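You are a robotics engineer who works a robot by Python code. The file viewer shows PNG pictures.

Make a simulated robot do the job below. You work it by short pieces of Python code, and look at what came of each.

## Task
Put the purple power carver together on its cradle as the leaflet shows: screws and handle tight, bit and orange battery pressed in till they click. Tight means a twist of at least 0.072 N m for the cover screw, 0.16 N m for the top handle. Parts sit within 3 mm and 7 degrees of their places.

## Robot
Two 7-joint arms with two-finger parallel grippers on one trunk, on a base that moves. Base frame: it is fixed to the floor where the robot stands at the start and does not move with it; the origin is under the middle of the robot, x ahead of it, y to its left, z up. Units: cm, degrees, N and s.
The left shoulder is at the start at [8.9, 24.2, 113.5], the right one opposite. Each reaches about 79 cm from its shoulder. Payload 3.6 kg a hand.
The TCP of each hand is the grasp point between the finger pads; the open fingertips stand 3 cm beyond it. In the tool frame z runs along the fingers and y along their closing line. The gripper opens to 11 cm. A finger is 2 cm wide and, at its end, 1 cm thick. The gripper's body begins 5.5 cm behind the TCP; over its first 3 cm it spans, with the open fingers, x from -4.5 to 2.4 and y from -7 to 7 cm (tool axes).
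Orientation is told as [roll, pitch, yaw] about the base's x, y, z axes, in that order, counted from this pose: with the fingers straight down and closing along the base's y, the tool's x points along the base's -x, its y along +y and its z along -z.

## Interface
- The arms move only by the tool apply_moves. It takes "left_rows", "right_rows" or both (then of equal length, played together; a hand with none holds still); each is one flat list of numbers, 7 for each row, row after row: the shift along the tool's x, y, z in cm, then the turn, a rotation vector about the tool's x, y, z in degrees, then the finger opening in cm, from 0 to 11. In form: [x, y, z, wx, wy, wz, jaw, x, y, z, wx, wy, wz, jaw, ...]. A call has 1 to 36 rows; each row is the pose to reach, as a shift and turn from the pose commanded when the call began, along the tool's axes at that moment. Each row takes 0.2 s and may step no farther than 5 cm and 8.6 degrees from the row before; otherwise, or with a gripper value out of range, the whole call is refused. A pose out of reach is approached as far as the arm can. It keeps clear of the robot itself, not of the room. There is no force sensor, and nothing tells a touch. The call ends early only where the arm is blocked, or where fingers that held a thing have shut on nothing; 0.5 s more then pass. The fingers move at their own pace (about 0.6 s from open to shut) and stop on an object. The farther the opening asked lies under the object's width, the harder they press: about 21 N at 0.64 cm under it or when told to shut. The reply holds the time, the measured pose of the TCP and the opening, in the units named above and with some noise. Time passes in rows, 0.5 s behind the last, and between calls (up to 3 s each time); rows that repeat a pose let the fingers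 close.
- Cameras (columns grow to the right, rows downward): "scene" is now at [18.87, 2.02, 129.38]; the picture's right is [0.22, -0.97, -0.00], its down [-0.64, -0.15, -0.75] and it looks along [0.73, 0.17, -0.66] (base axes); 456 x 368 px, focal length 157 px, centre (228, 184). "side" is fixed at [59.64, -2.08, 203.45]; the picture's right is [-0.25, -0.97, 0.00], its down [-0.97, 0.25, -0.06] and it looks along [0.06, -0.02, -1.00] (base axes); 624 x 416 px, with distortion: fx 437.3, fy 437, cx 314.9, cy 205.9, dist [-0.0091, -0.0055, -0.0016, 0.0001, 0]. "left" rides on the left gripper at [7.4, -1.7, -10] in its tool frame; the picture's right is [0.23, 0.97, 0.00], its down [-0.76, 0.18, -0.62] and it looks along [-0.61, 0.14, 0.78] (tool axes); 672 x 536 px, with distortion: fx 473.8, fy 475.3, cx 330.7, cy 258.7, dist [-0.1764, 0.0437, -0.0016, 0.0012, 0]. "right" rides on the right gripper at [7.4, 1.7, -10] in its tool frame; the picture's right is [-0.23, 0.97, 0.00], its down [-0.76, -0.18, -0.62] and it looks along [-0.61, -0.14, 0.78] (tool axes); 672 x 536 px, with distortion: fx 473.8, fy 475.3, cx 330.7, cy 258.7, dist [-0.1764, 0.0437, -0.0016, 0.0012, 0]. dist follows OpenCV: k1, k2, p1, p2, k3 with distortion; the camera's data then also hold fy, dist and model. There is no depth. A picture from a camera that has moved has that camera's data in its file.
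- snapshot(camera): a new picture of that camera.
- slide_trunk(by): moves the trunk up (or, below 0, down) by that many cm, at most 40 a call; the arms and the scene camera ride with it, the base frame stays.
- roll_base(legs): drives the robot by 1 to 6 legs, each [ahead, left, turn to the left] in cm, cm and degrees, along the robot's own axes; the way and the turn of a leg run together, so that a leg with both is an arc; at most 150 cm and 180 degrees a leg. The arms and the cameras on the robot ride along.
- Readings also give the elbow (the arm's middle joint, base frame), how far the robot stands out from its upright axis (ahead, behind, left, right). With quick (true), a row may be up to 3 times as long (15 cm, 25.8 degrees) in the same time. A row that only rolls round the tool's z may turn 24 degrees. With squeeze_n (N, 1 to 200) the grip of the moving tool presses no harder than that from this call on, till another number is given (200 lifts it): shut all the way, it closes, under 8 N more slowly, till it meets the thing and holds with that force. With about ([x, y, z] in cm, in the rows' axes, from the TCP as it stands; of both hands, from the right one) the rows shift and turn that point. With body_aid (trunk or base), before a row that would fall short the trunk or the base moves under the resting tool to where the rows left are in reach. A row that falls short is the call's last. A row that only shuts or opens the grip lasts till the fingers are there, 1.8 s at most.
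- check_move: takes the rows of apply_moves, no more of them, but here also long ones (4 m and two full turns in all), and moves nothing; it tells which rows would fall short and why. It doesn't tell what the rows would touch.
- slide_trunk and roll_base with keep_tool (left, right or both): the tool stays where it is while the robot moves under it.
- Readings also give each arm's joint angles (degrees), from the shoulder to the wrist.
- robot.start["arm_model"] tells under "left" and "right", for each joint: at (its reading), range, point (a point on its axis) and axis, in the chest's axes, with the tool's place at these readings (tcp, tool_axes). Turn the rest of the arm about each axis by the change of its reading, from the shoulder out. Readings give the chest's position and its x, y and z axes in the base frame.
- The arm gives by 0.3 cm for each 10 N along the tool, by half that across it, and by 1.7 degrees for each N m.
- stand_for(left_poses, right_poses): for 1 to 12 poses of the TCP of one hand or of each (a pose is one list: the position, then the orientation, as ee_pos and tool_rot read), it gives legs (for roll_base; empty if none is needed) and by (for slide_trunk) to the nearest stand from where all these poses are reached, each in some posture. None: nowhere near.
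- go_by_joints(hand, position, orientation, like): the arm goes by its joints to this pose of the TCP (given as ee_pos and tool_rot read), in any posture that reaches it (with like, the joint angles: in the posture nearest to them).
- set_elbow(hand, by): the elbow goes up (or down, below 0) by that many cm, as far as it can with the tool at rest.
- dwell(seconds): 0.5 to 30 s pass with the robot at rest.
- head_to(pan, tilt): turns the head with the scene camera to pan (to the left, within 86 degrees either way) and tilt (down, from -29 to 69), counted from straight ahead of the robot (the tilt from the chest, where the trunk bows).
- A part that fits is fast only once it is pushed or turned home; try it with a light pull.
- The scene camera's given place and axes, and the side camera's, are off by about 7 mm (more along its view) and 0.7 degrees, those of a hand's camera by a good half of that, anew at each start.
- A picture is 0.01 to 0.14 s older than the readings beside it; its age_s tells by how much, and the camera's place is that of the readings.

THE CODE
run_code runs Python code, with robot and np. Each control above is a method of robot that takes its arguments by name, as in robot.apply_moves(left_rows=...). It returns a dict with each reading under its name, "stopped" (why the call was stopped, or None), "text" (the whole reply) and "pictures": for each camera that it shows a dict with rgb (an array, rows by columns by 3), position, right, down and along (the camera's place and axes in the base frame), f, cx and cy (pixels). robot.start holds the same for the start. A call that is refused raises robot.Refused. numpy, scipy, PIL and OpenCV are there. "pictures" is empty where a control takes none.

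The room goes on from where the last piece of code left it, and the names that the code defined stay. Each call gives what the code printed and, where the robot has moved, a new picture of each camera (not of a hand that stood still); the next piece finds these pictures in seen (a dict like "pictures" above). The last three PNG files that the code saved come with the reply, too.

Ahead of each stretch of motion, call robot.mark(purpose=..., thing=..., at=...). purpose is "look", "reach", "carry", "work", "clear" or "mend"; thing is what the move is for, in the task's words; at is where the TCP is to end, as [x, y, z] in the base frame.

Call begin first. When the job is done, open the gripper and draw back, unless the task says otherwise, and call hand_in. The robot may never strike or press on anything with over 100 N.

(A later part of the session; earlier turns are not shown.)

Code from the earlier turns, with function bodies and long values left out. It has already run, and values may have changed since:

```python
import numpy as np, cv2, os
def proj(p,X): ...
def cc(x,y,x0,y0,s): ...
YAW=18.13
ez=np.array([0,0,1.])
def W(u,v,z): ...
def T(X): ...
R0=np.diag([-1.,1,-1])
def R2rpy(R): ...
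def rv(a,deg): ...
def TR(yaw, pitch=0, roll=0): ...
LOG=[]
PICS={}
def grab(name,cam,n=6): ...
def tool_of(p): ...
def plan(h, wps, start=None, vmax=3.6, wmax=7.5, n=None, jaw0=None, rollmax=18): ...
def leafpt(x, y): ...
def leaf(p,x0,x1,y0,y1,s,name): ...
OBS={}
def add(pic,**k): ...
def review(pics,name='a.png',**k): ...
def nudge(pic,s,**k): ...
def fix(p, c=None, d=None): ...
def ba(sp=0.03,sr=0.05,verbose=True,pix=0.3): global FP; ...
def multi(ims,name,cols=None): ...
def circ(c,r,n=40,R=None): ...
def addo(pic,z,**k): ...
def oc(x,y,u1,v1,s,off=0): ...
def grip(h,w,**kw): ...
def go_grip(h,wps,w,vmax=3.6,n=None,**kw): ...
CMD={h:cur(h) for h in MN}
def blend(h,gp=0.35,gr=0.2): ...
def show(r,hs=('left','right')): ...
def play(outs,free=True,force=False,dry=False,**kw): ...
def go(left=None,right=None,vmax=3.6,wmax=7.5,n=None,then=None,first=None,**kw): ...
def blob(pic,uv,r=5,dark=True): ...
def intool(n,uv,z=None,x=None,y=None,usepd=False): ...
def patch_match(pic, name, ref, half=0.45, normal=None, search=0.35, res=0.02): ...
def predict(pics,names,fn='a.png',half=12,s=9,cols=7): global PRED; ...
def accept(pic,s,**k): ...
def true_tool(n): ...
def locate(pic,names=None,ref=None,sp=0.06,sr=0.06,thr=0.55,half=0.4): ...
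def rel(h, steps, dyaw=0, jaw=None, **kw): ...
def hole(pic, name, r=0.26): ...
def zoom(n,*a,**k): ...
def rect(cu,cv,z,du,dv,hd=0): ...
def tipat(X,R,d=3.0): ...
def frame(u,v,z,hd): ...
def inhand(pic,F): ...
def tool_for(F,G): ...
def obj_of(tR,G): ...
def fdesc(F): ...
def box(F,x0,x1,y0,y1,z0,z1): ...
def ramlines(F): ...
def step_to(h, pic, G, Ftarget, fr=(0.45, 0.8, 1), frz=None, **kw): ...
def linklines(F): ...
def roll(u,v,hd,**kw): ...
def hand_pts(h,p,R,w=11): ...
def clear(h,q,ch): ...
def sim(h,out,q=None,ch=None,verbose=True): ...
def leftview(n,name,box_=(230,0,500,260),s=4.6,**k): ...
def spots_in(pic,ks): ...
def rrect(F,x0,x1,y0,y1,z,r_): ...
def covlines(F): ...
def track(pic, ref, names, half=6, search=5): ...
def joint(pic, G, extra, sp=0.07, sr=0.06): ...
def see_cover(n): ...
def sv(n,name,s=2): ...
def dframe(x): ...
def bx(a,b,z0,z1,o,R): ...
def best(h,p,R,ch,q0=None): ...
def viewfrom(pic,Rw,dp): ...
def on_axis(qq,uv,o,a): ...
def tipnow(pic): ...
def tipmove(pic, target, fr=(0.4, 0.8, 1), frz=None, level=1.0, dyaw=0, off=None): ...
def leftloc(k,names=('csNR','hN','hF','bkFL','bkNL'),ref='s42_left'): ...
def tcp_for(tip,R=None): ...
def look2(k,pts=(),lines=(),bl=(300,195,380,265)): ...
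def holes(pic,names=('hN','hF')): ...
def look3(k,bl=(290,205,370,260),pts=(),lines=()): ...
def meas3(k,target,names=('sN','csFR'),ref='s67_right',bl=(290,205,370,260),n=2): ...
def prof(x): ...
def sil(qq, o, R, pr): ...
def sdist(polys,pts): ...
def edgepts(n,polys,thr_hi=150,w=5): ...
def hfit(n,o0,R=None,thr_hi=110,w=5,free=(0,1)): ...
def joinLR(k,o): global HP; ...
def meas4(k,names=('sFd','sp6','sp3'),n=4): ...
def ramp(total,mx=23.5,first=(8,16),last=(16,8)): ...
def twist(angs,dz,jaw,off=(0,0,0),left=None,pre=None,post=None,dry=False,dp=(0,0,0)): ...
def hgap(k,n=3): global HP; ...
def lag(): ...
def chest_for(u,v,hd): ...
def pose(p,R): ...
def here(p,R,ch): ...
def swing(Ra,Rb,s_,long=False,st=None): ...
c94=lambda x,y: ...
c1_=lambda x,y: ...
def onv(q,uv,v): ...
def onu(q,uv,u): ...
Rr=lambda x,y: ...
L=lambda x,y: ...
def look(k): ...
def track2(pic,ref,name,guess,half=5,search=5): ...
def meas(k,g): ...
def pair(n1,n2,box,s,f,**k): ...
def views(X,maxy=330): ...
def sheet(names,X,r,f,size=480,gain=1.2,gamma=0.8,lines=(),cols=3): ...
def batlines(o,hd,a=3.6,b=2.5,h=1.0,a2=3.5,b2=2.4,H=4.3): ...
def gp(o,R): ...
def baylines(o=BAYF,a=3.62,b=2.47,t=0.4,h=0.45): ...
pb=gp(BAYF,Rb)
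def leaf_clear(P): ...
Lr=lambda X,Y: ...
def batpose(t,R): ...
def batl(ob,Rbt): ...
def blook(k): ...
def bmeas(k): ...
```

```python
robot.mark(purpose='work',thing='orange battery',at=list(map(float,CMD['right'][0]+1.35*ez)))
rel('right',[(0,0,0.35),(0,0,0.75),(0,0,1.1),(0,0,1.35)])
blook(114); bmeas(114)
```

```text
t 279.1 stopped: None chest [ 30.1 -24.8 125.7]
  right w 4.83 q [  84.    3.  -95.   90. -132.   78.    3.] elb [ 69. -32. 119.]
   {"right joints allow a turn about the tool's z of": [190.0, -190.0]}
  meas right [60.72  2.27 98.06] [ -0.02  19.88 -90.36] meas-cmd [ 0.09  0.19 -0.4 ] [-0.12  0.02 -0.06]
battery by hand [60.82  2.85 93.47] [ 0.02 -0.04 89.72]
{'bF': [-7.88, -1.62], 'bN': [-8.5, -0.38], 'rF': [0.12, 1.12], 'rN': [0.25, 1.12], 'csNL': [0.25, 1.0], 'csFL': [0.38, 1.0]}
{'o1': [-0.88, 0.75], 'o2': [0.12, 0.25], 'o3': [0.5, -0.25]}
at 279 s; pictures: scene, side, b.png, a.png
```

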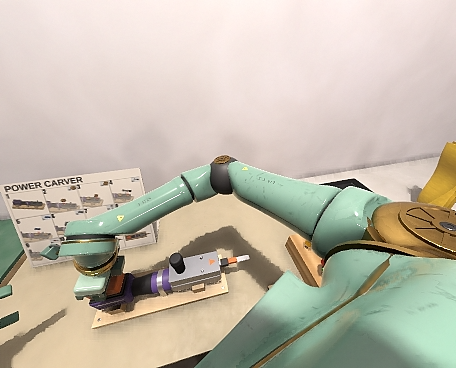

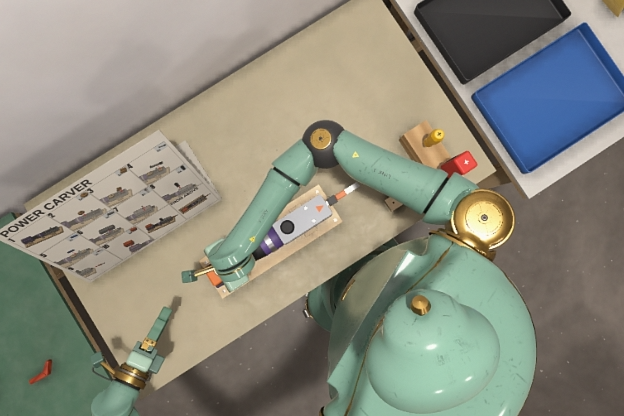

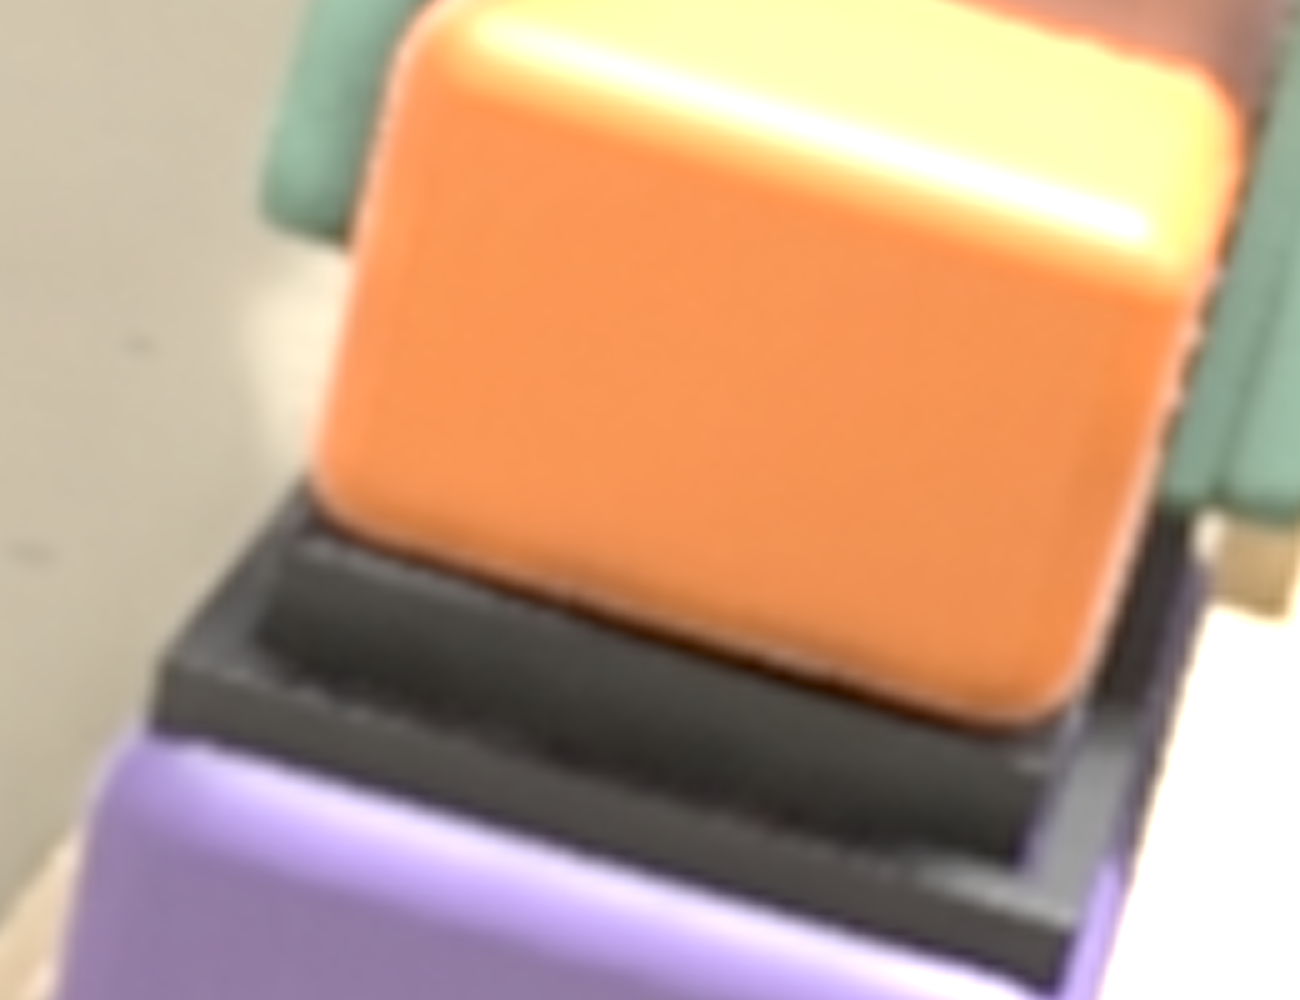

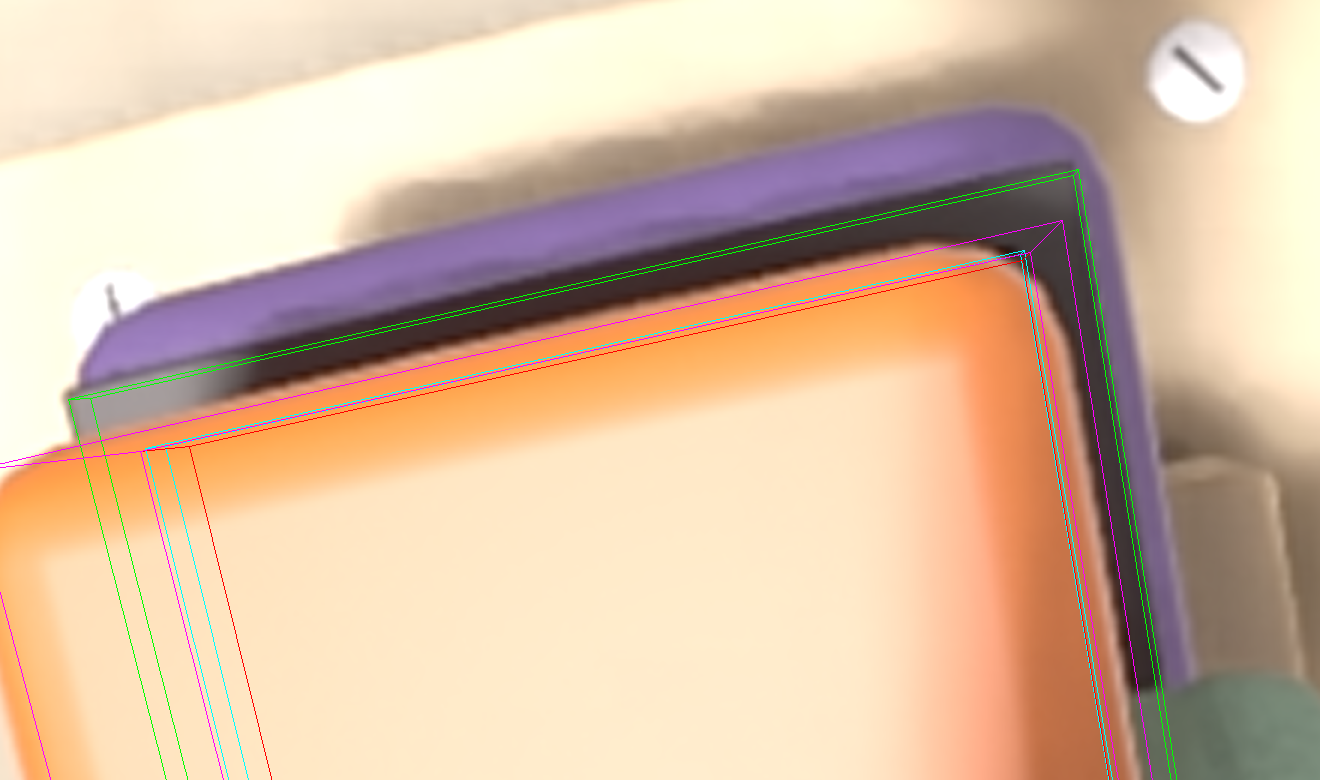

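```python
for l in LOG[-6:]: print(l['t'],T(l['chest position']).round(2),np.round(l['chest axes'][2],4),T(l['right_ee_pos']).round(2))
p0,R_=CMD['right']; p1=p0-0.3*ez
pe=W(62,-6,114); Re=TR(258,-15)
o=[(p1,R_,0),(p1,R_,8)]+plan('right',[(p1-R_[:,2]*5,R_,9),(pe,Re,11)],start=(p1,R_),vmax=3.4,jaw0=8)[1]
play({'right':o},dry=True)
print([hand_pts('right',a,b,c).min(0).round(0)[1:].tolist() for a,b,c in o])
```

```text
269.9 [ 29.97 -24.93 125.75] [0.067 0.063 0.996] [ 97.66 -21.17  88.67]
274.9 [ 29.96 -24.92 125.75] [0.067 0.063 0.996] [60.81  2.54 99.4 ]
275.7 [ 29.96 -24.91 125.75] [0.067 0.063 0.996] [60.84  2.31 98.63]
276.8 [ 30.02 -24.8  125.72] [0.067 0.064 0.996] [60.7   2.26 98.  ]
277.9 [ 29.94 -24.93 125.67] [0.067 0.062 0.996] [60.7   2.26 98.  ]
279.1 [ 30.11 -24.82 125.68] [0.068 0.064 0.996] [60.7   2.26 98.  ]
9 rows; every row is in reach
  sim right [ 103.   14.  -86.  107. -121.   99.   10.] err 0.0 elbow [ 72. -37. 130.] min elbow z 119 clear {'red': 14.8, 'yellow': 19.3}
[[-6.0, 95.0], [-6.0, 95.0], [-6.0, 96.0], [-7.0, 99.0], [-8.0, 102.0], [-10.0, 105.0], [-12.0, 107.0], [-14.0, 110.0], [-14.0, 111.0]]
at 279 s; pictures: scene, side
```

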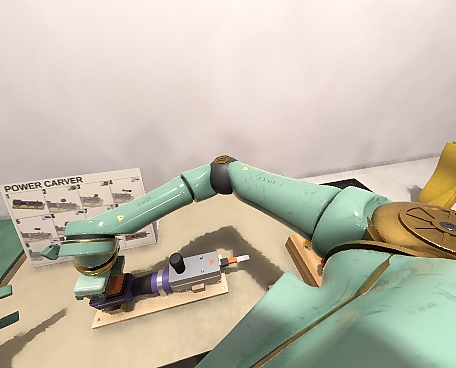

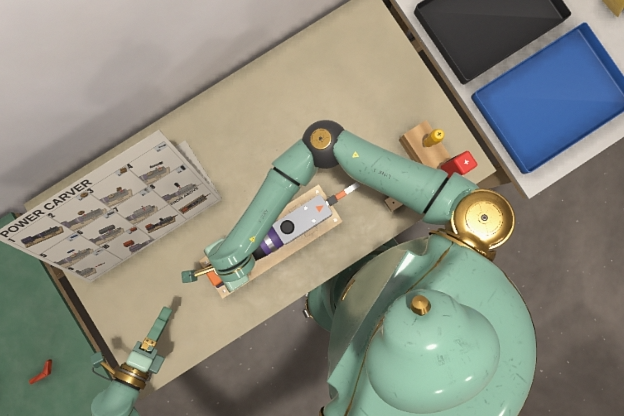

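```python
pe=W(62,-1.5,118); Re=TR(266,-14)
o=[(p1,R_,0),(p1,R_,8)]+plan('right',[(p1+W(0,-0.8,5),R_,9),(pe,Re,11)],start=(p1,R_),vmax=3.4,jaw0=8)[1]
robot.mark(purpose='clear',thing='orange battery',at=list(map(float,pe)))
play({'right':o})
for c in ['left','right','scene','side']: grab('s115_'+c,c,10)
n='s115_left'; names=['bF','bN','rF','rN','csNL','csFL']; track(n,'s111_left',names,half=4,search=12)
print({m:(OBS[(n,m)]-OBS[('s111_left',m)]).round(2).tolist() for m in names if (n,m) in OBS})
sv('s115_right','a.png',2)
zoom('s115_left',(150,0,560,330),3.2,None,gain=1.2,gamma=0.8).rotate(90,expand=True).save('b.png')
pair('s0_side','s115_side',(0,0,624,416),1.5,'c.png')
```

```text
t 281.7 stopped: None chest [ 30.  -24.8 125.6]
  right w 10.89 q [ 108.    6.  -84.   92. -115.  101.   -5.] elb [ 70. -33. 132.]
   {"right joints allow a turn about the tool's z of": [200.0, -170.0]}
  meas right [ 61.96  -1.31 117.87] [ -0.03  13.84 -94.03] meas-cmd [-0.04  0.19 -0.13] [-0.16  0.04 -0.02]
  lost csFL 0.67
{'bF': [-8.12, -2.25], 'bN': [-8.38, -1.75], 'rF': [0.12, 0.0], 'rN': [0.25, 0.12], 'csNL': [0.0, 0.12]}
at 282 s; pictures: scene, right, side, a.png, b.png, c.png
```

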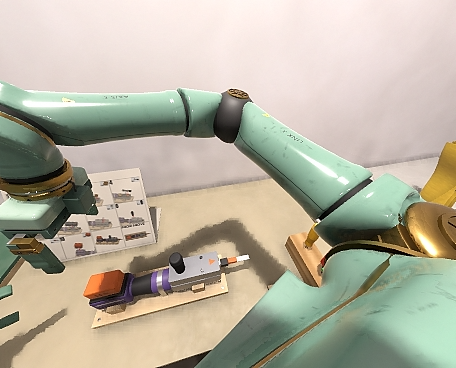

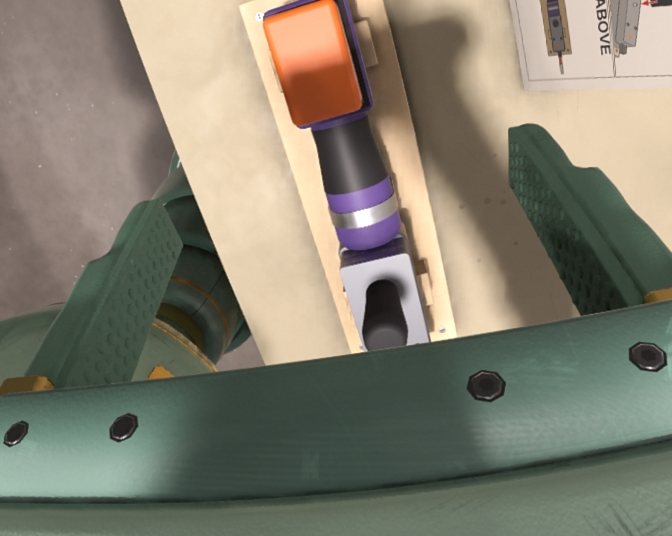

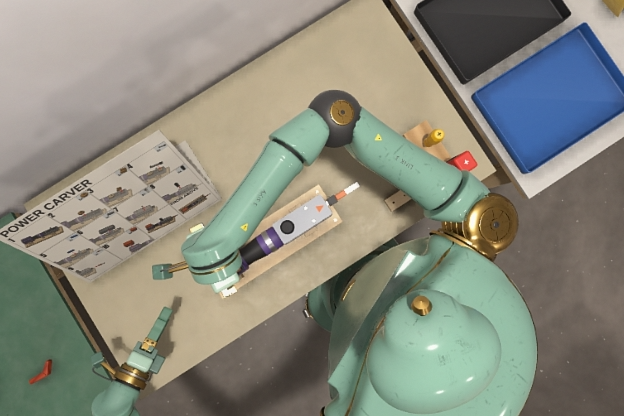

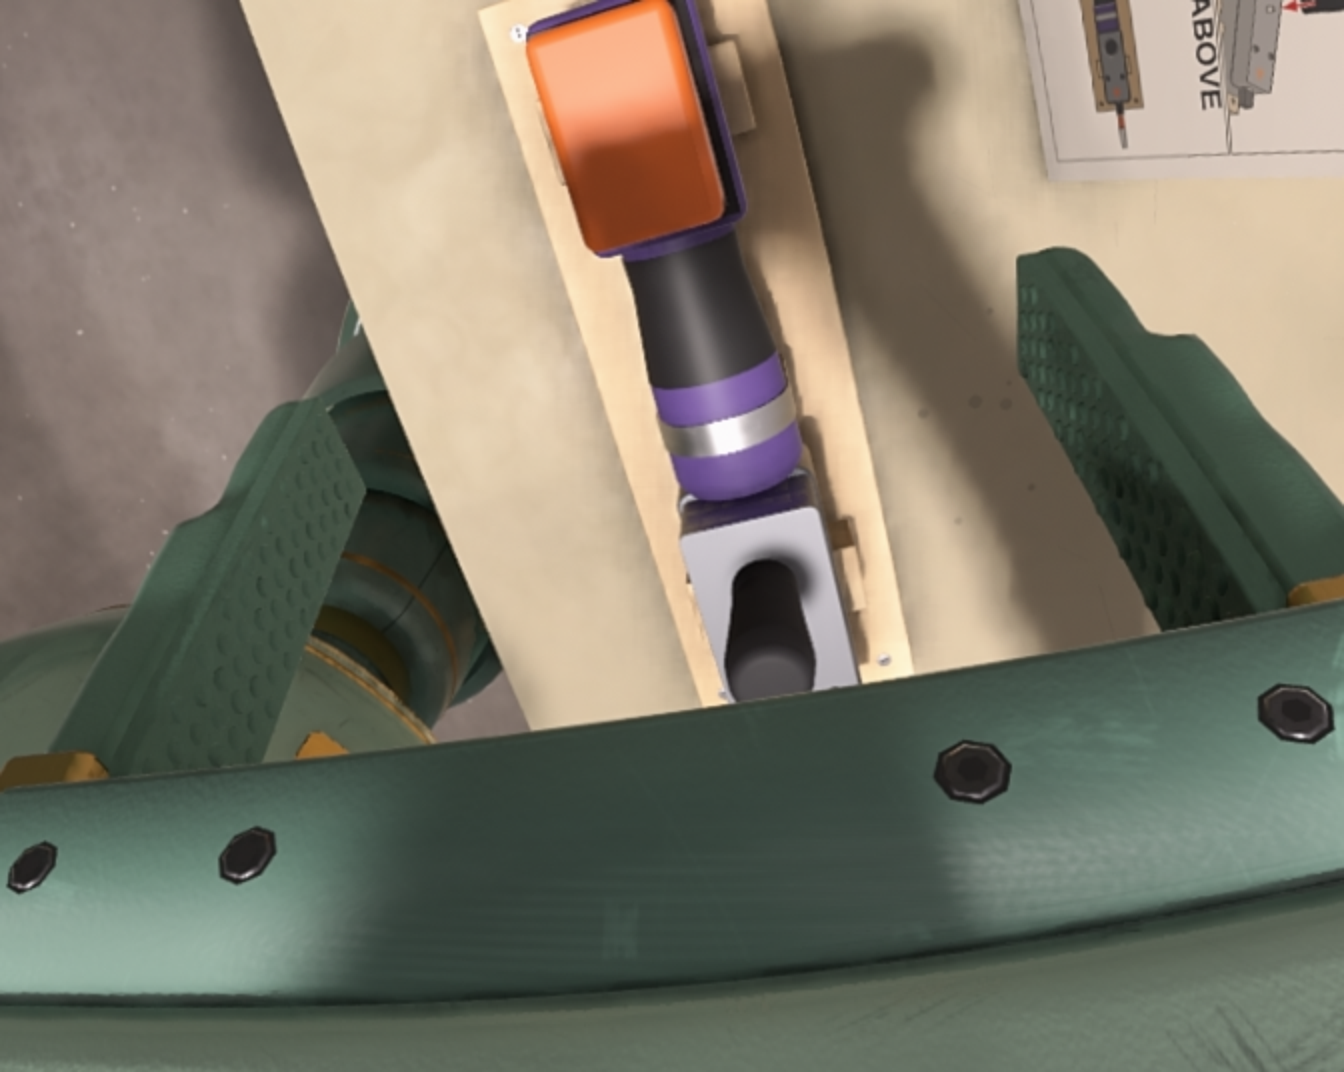

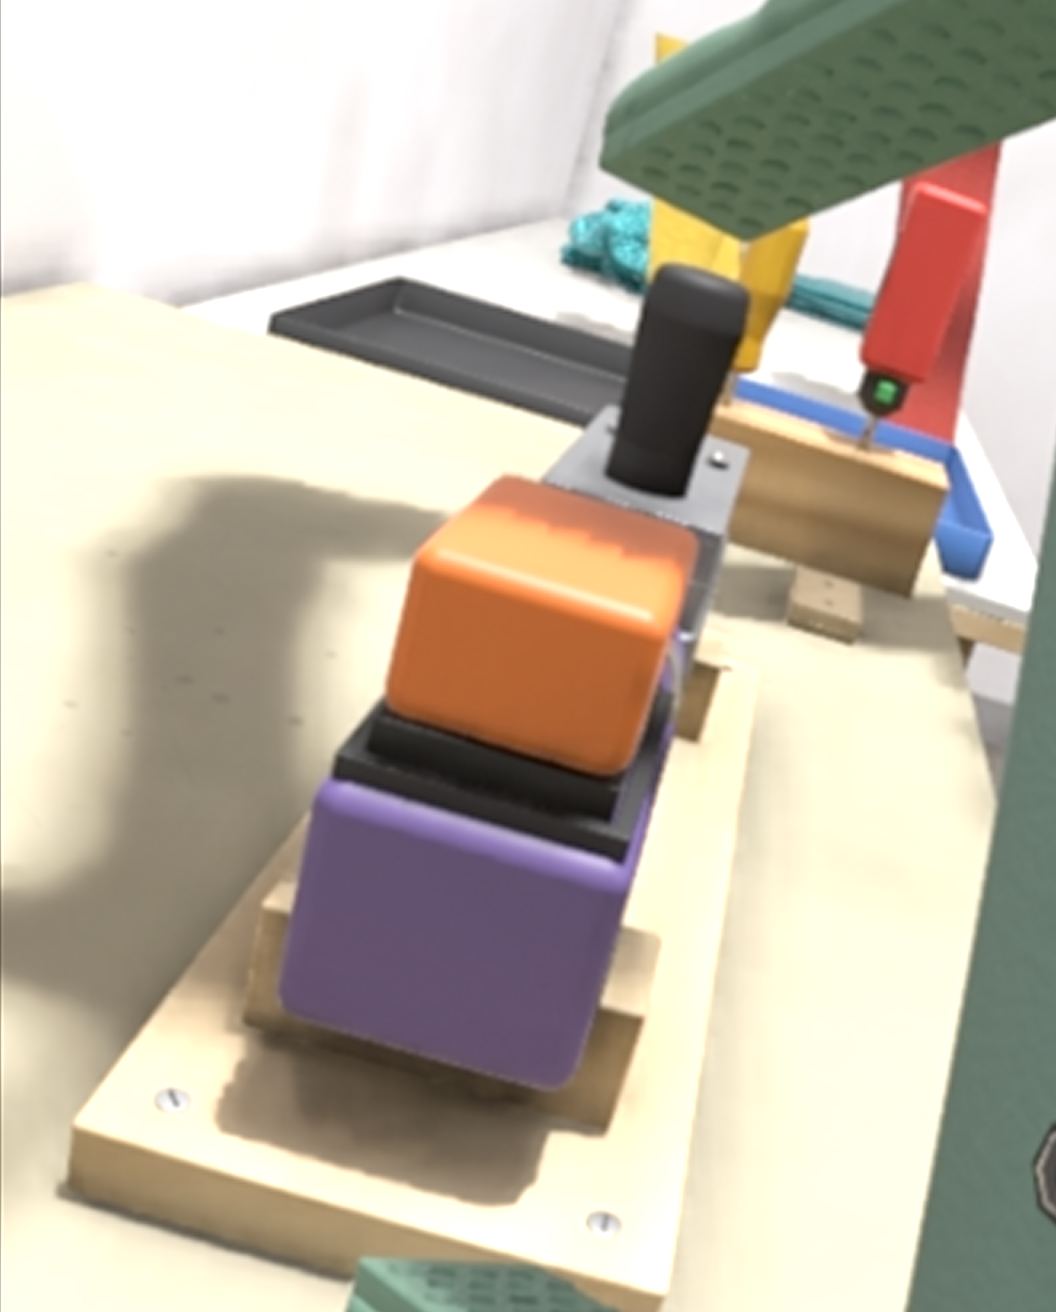

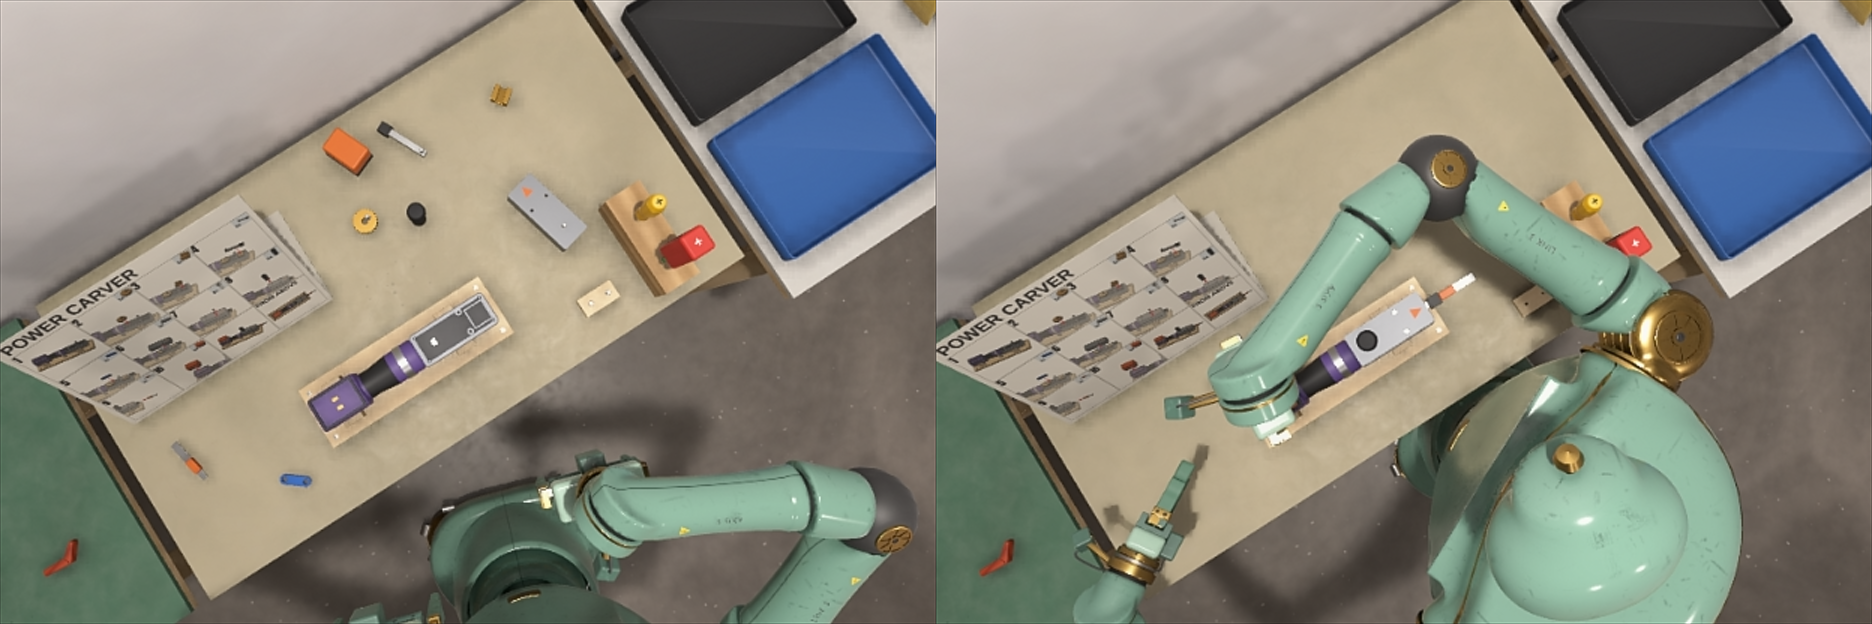

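```python
grab('s115_right','right',20)
zoom('s115_right',(535,10,585,80),16,'a.png',gain=1.3)
X=W(51.35,-55.8,94.8)
vs=views(X,330); print([(a,b) for a,b,c in vs][:70])
```

```text
[(17.8, 's66_right'), (17.9, 's79_right'), (18.1, 's41_right'), (18.1, 's49_right'), (22.7, 's40_right'), (24.8, 's78_right'), (25.0, 's48_right'), (25.1, 's46_right'), (25.3, 's44_right'), (25.6, 's47_right'), (25.8, 's43_right'), (27.1, 's42_right'), (27.1, 's45_right'), (29.8, 's39_right'), (61.6, 's42_left'), (61.6, 's43_left'), (61.6, 's44_left'), (61.6, 's45_left'), (61.6, 's47_left'), (61.6, 's48_left'), (61.6, 's59_left'), (61.6, 's60_left'), (61.6, 's67_left'), (61.6, 's68_left'), (61.6, 's69_left'), (61.6, 's70_left'), (61.6, 's72_left'), (61.7, 's46_left'), (61.7, 's52_left'), (61.7, 's53_left'), (61.7, 's54_left'), (61.7, 's55_left'), (61.7, 's58_left'), (61.7, 's61_left'), (61.7, 's62_left'), (61.7, 's63_left'), (61.7, 's64_left'), (61.7, 's65_left'), (61.7, 's66_left'), (61.7, 's71_left'), (61.7, 's74_left'), (61.7, 's75_left'), (61.7, 's76_left'), (61.7, 's77_left'), (61.8, 's78_left'), (88.9, 's113_left'), (89.0, 's112_left'), (89.0, 's115_left'), (89.1, 's108_left'), (89.1, 's110_left'), (89.1, 's111_left'), (89.1, 's114_left')]
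at 282 s; pictures: a.png
```

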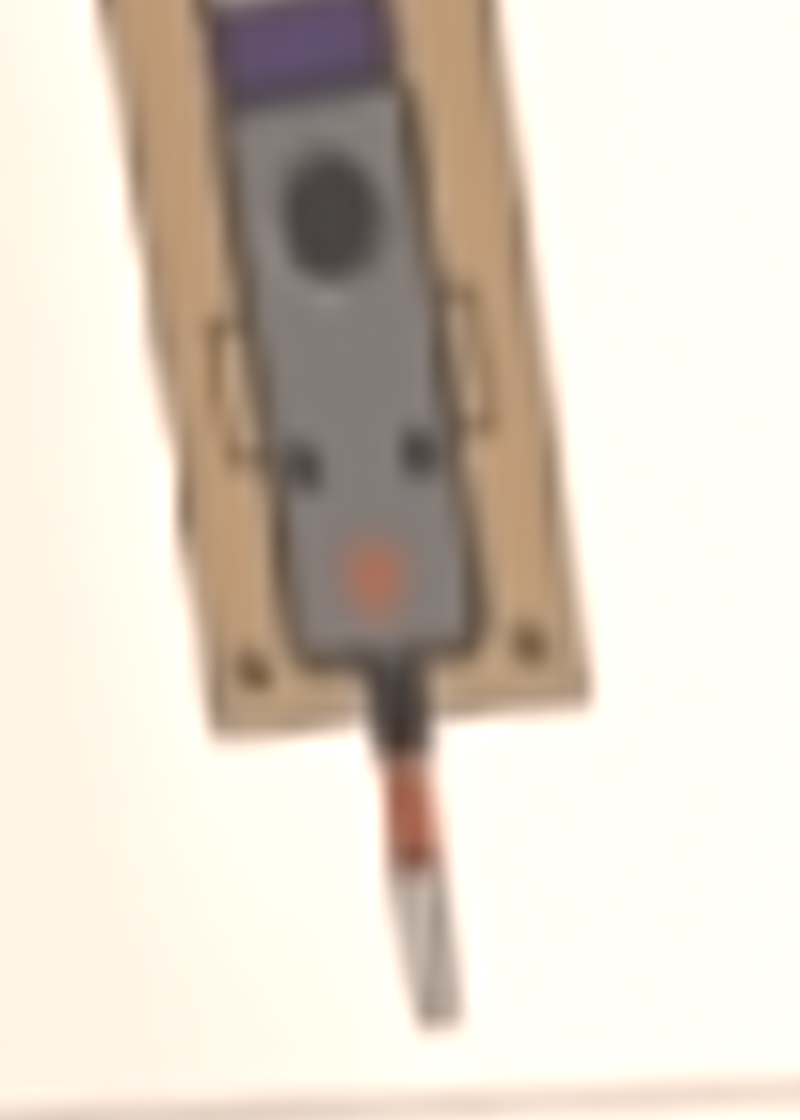

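```python
sheet(['s39_right','s40_right','s41_right','s42_left','s46_left','s66_left','s66_right','s79_right','s115_left'],X,6,'a.png',size=420,gain=1.4)
sheet(['s0_side','s1_scene','s0_scene','s115_side','s97_side' if 's97_side' in PICS else 's98_side','s98_scene'],X,10,'b.png',size=420,gain=1.4)
```

```text
s39_right 207 21 2.1875 [ 61.2 -35.2 113.9]
s40_right 218 -69 1.6666666666666667 [ 48.6 -51.  116.9]
s41_right 192 -61 1.3291139240506329 [ 48.4 -50.9 112. ]
s42_left 188 -36 4.468085106382978 [ 45.1   4.3 106.7]
s46_left 189 -36 4.468085106382978 [ 45.    4.4 106.7]
s66_left 189 -36 4.468085106382978 [ 45.1   4.4 106.7]
s66_right 168 -67 1.3125 [ 52.8 -50.  111.6]
s79_right 161 -66 1.320754716981132 [ 53.  -50.  111.6]
s115_left 405 243 6.5625 [ 58.   32.2 106.5]
s0_side 401 129 5.0 [ 56.  -20.6 202.7]
s1_scene 523 522 2.142857142857143 [ 42.8 -22.6 129.4]
s0_scene 309 120 3.088235294117647 [ 18.6  -4.  129.4]
s115_side 401 129 5.0 [ 56.  -20.6 202.7]
s98_side 401 129 5.0 [ 56.  -20.6 202.7]
s98_scene 173 170 2.282608695652174 [ 40.1 -36.8 141.5]
at 282 s; pictures: a.png, b.png
```

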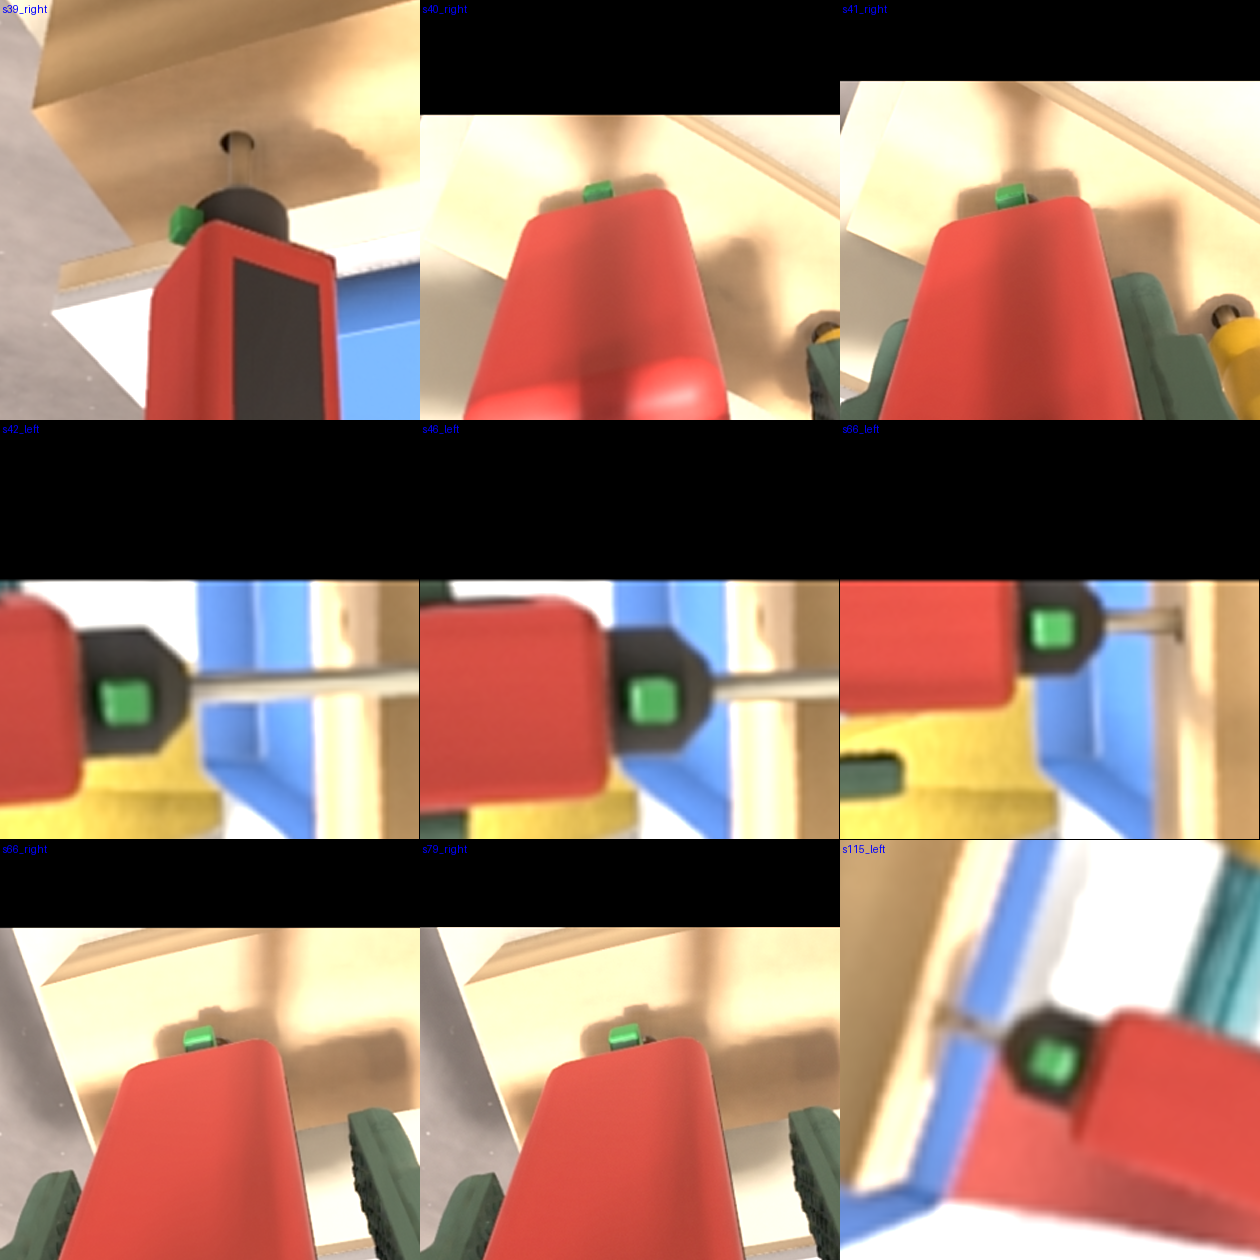

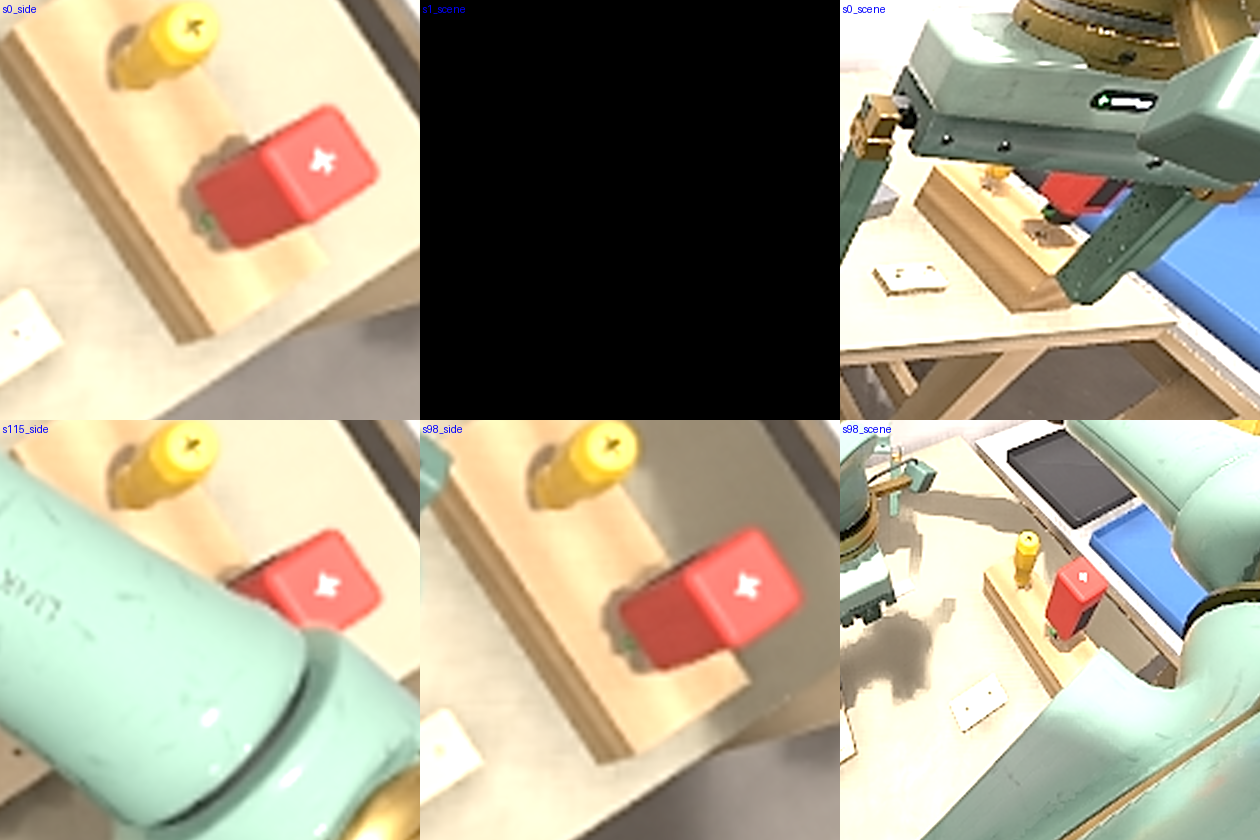

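Request:
hand_in()

```text
Handed in.
```

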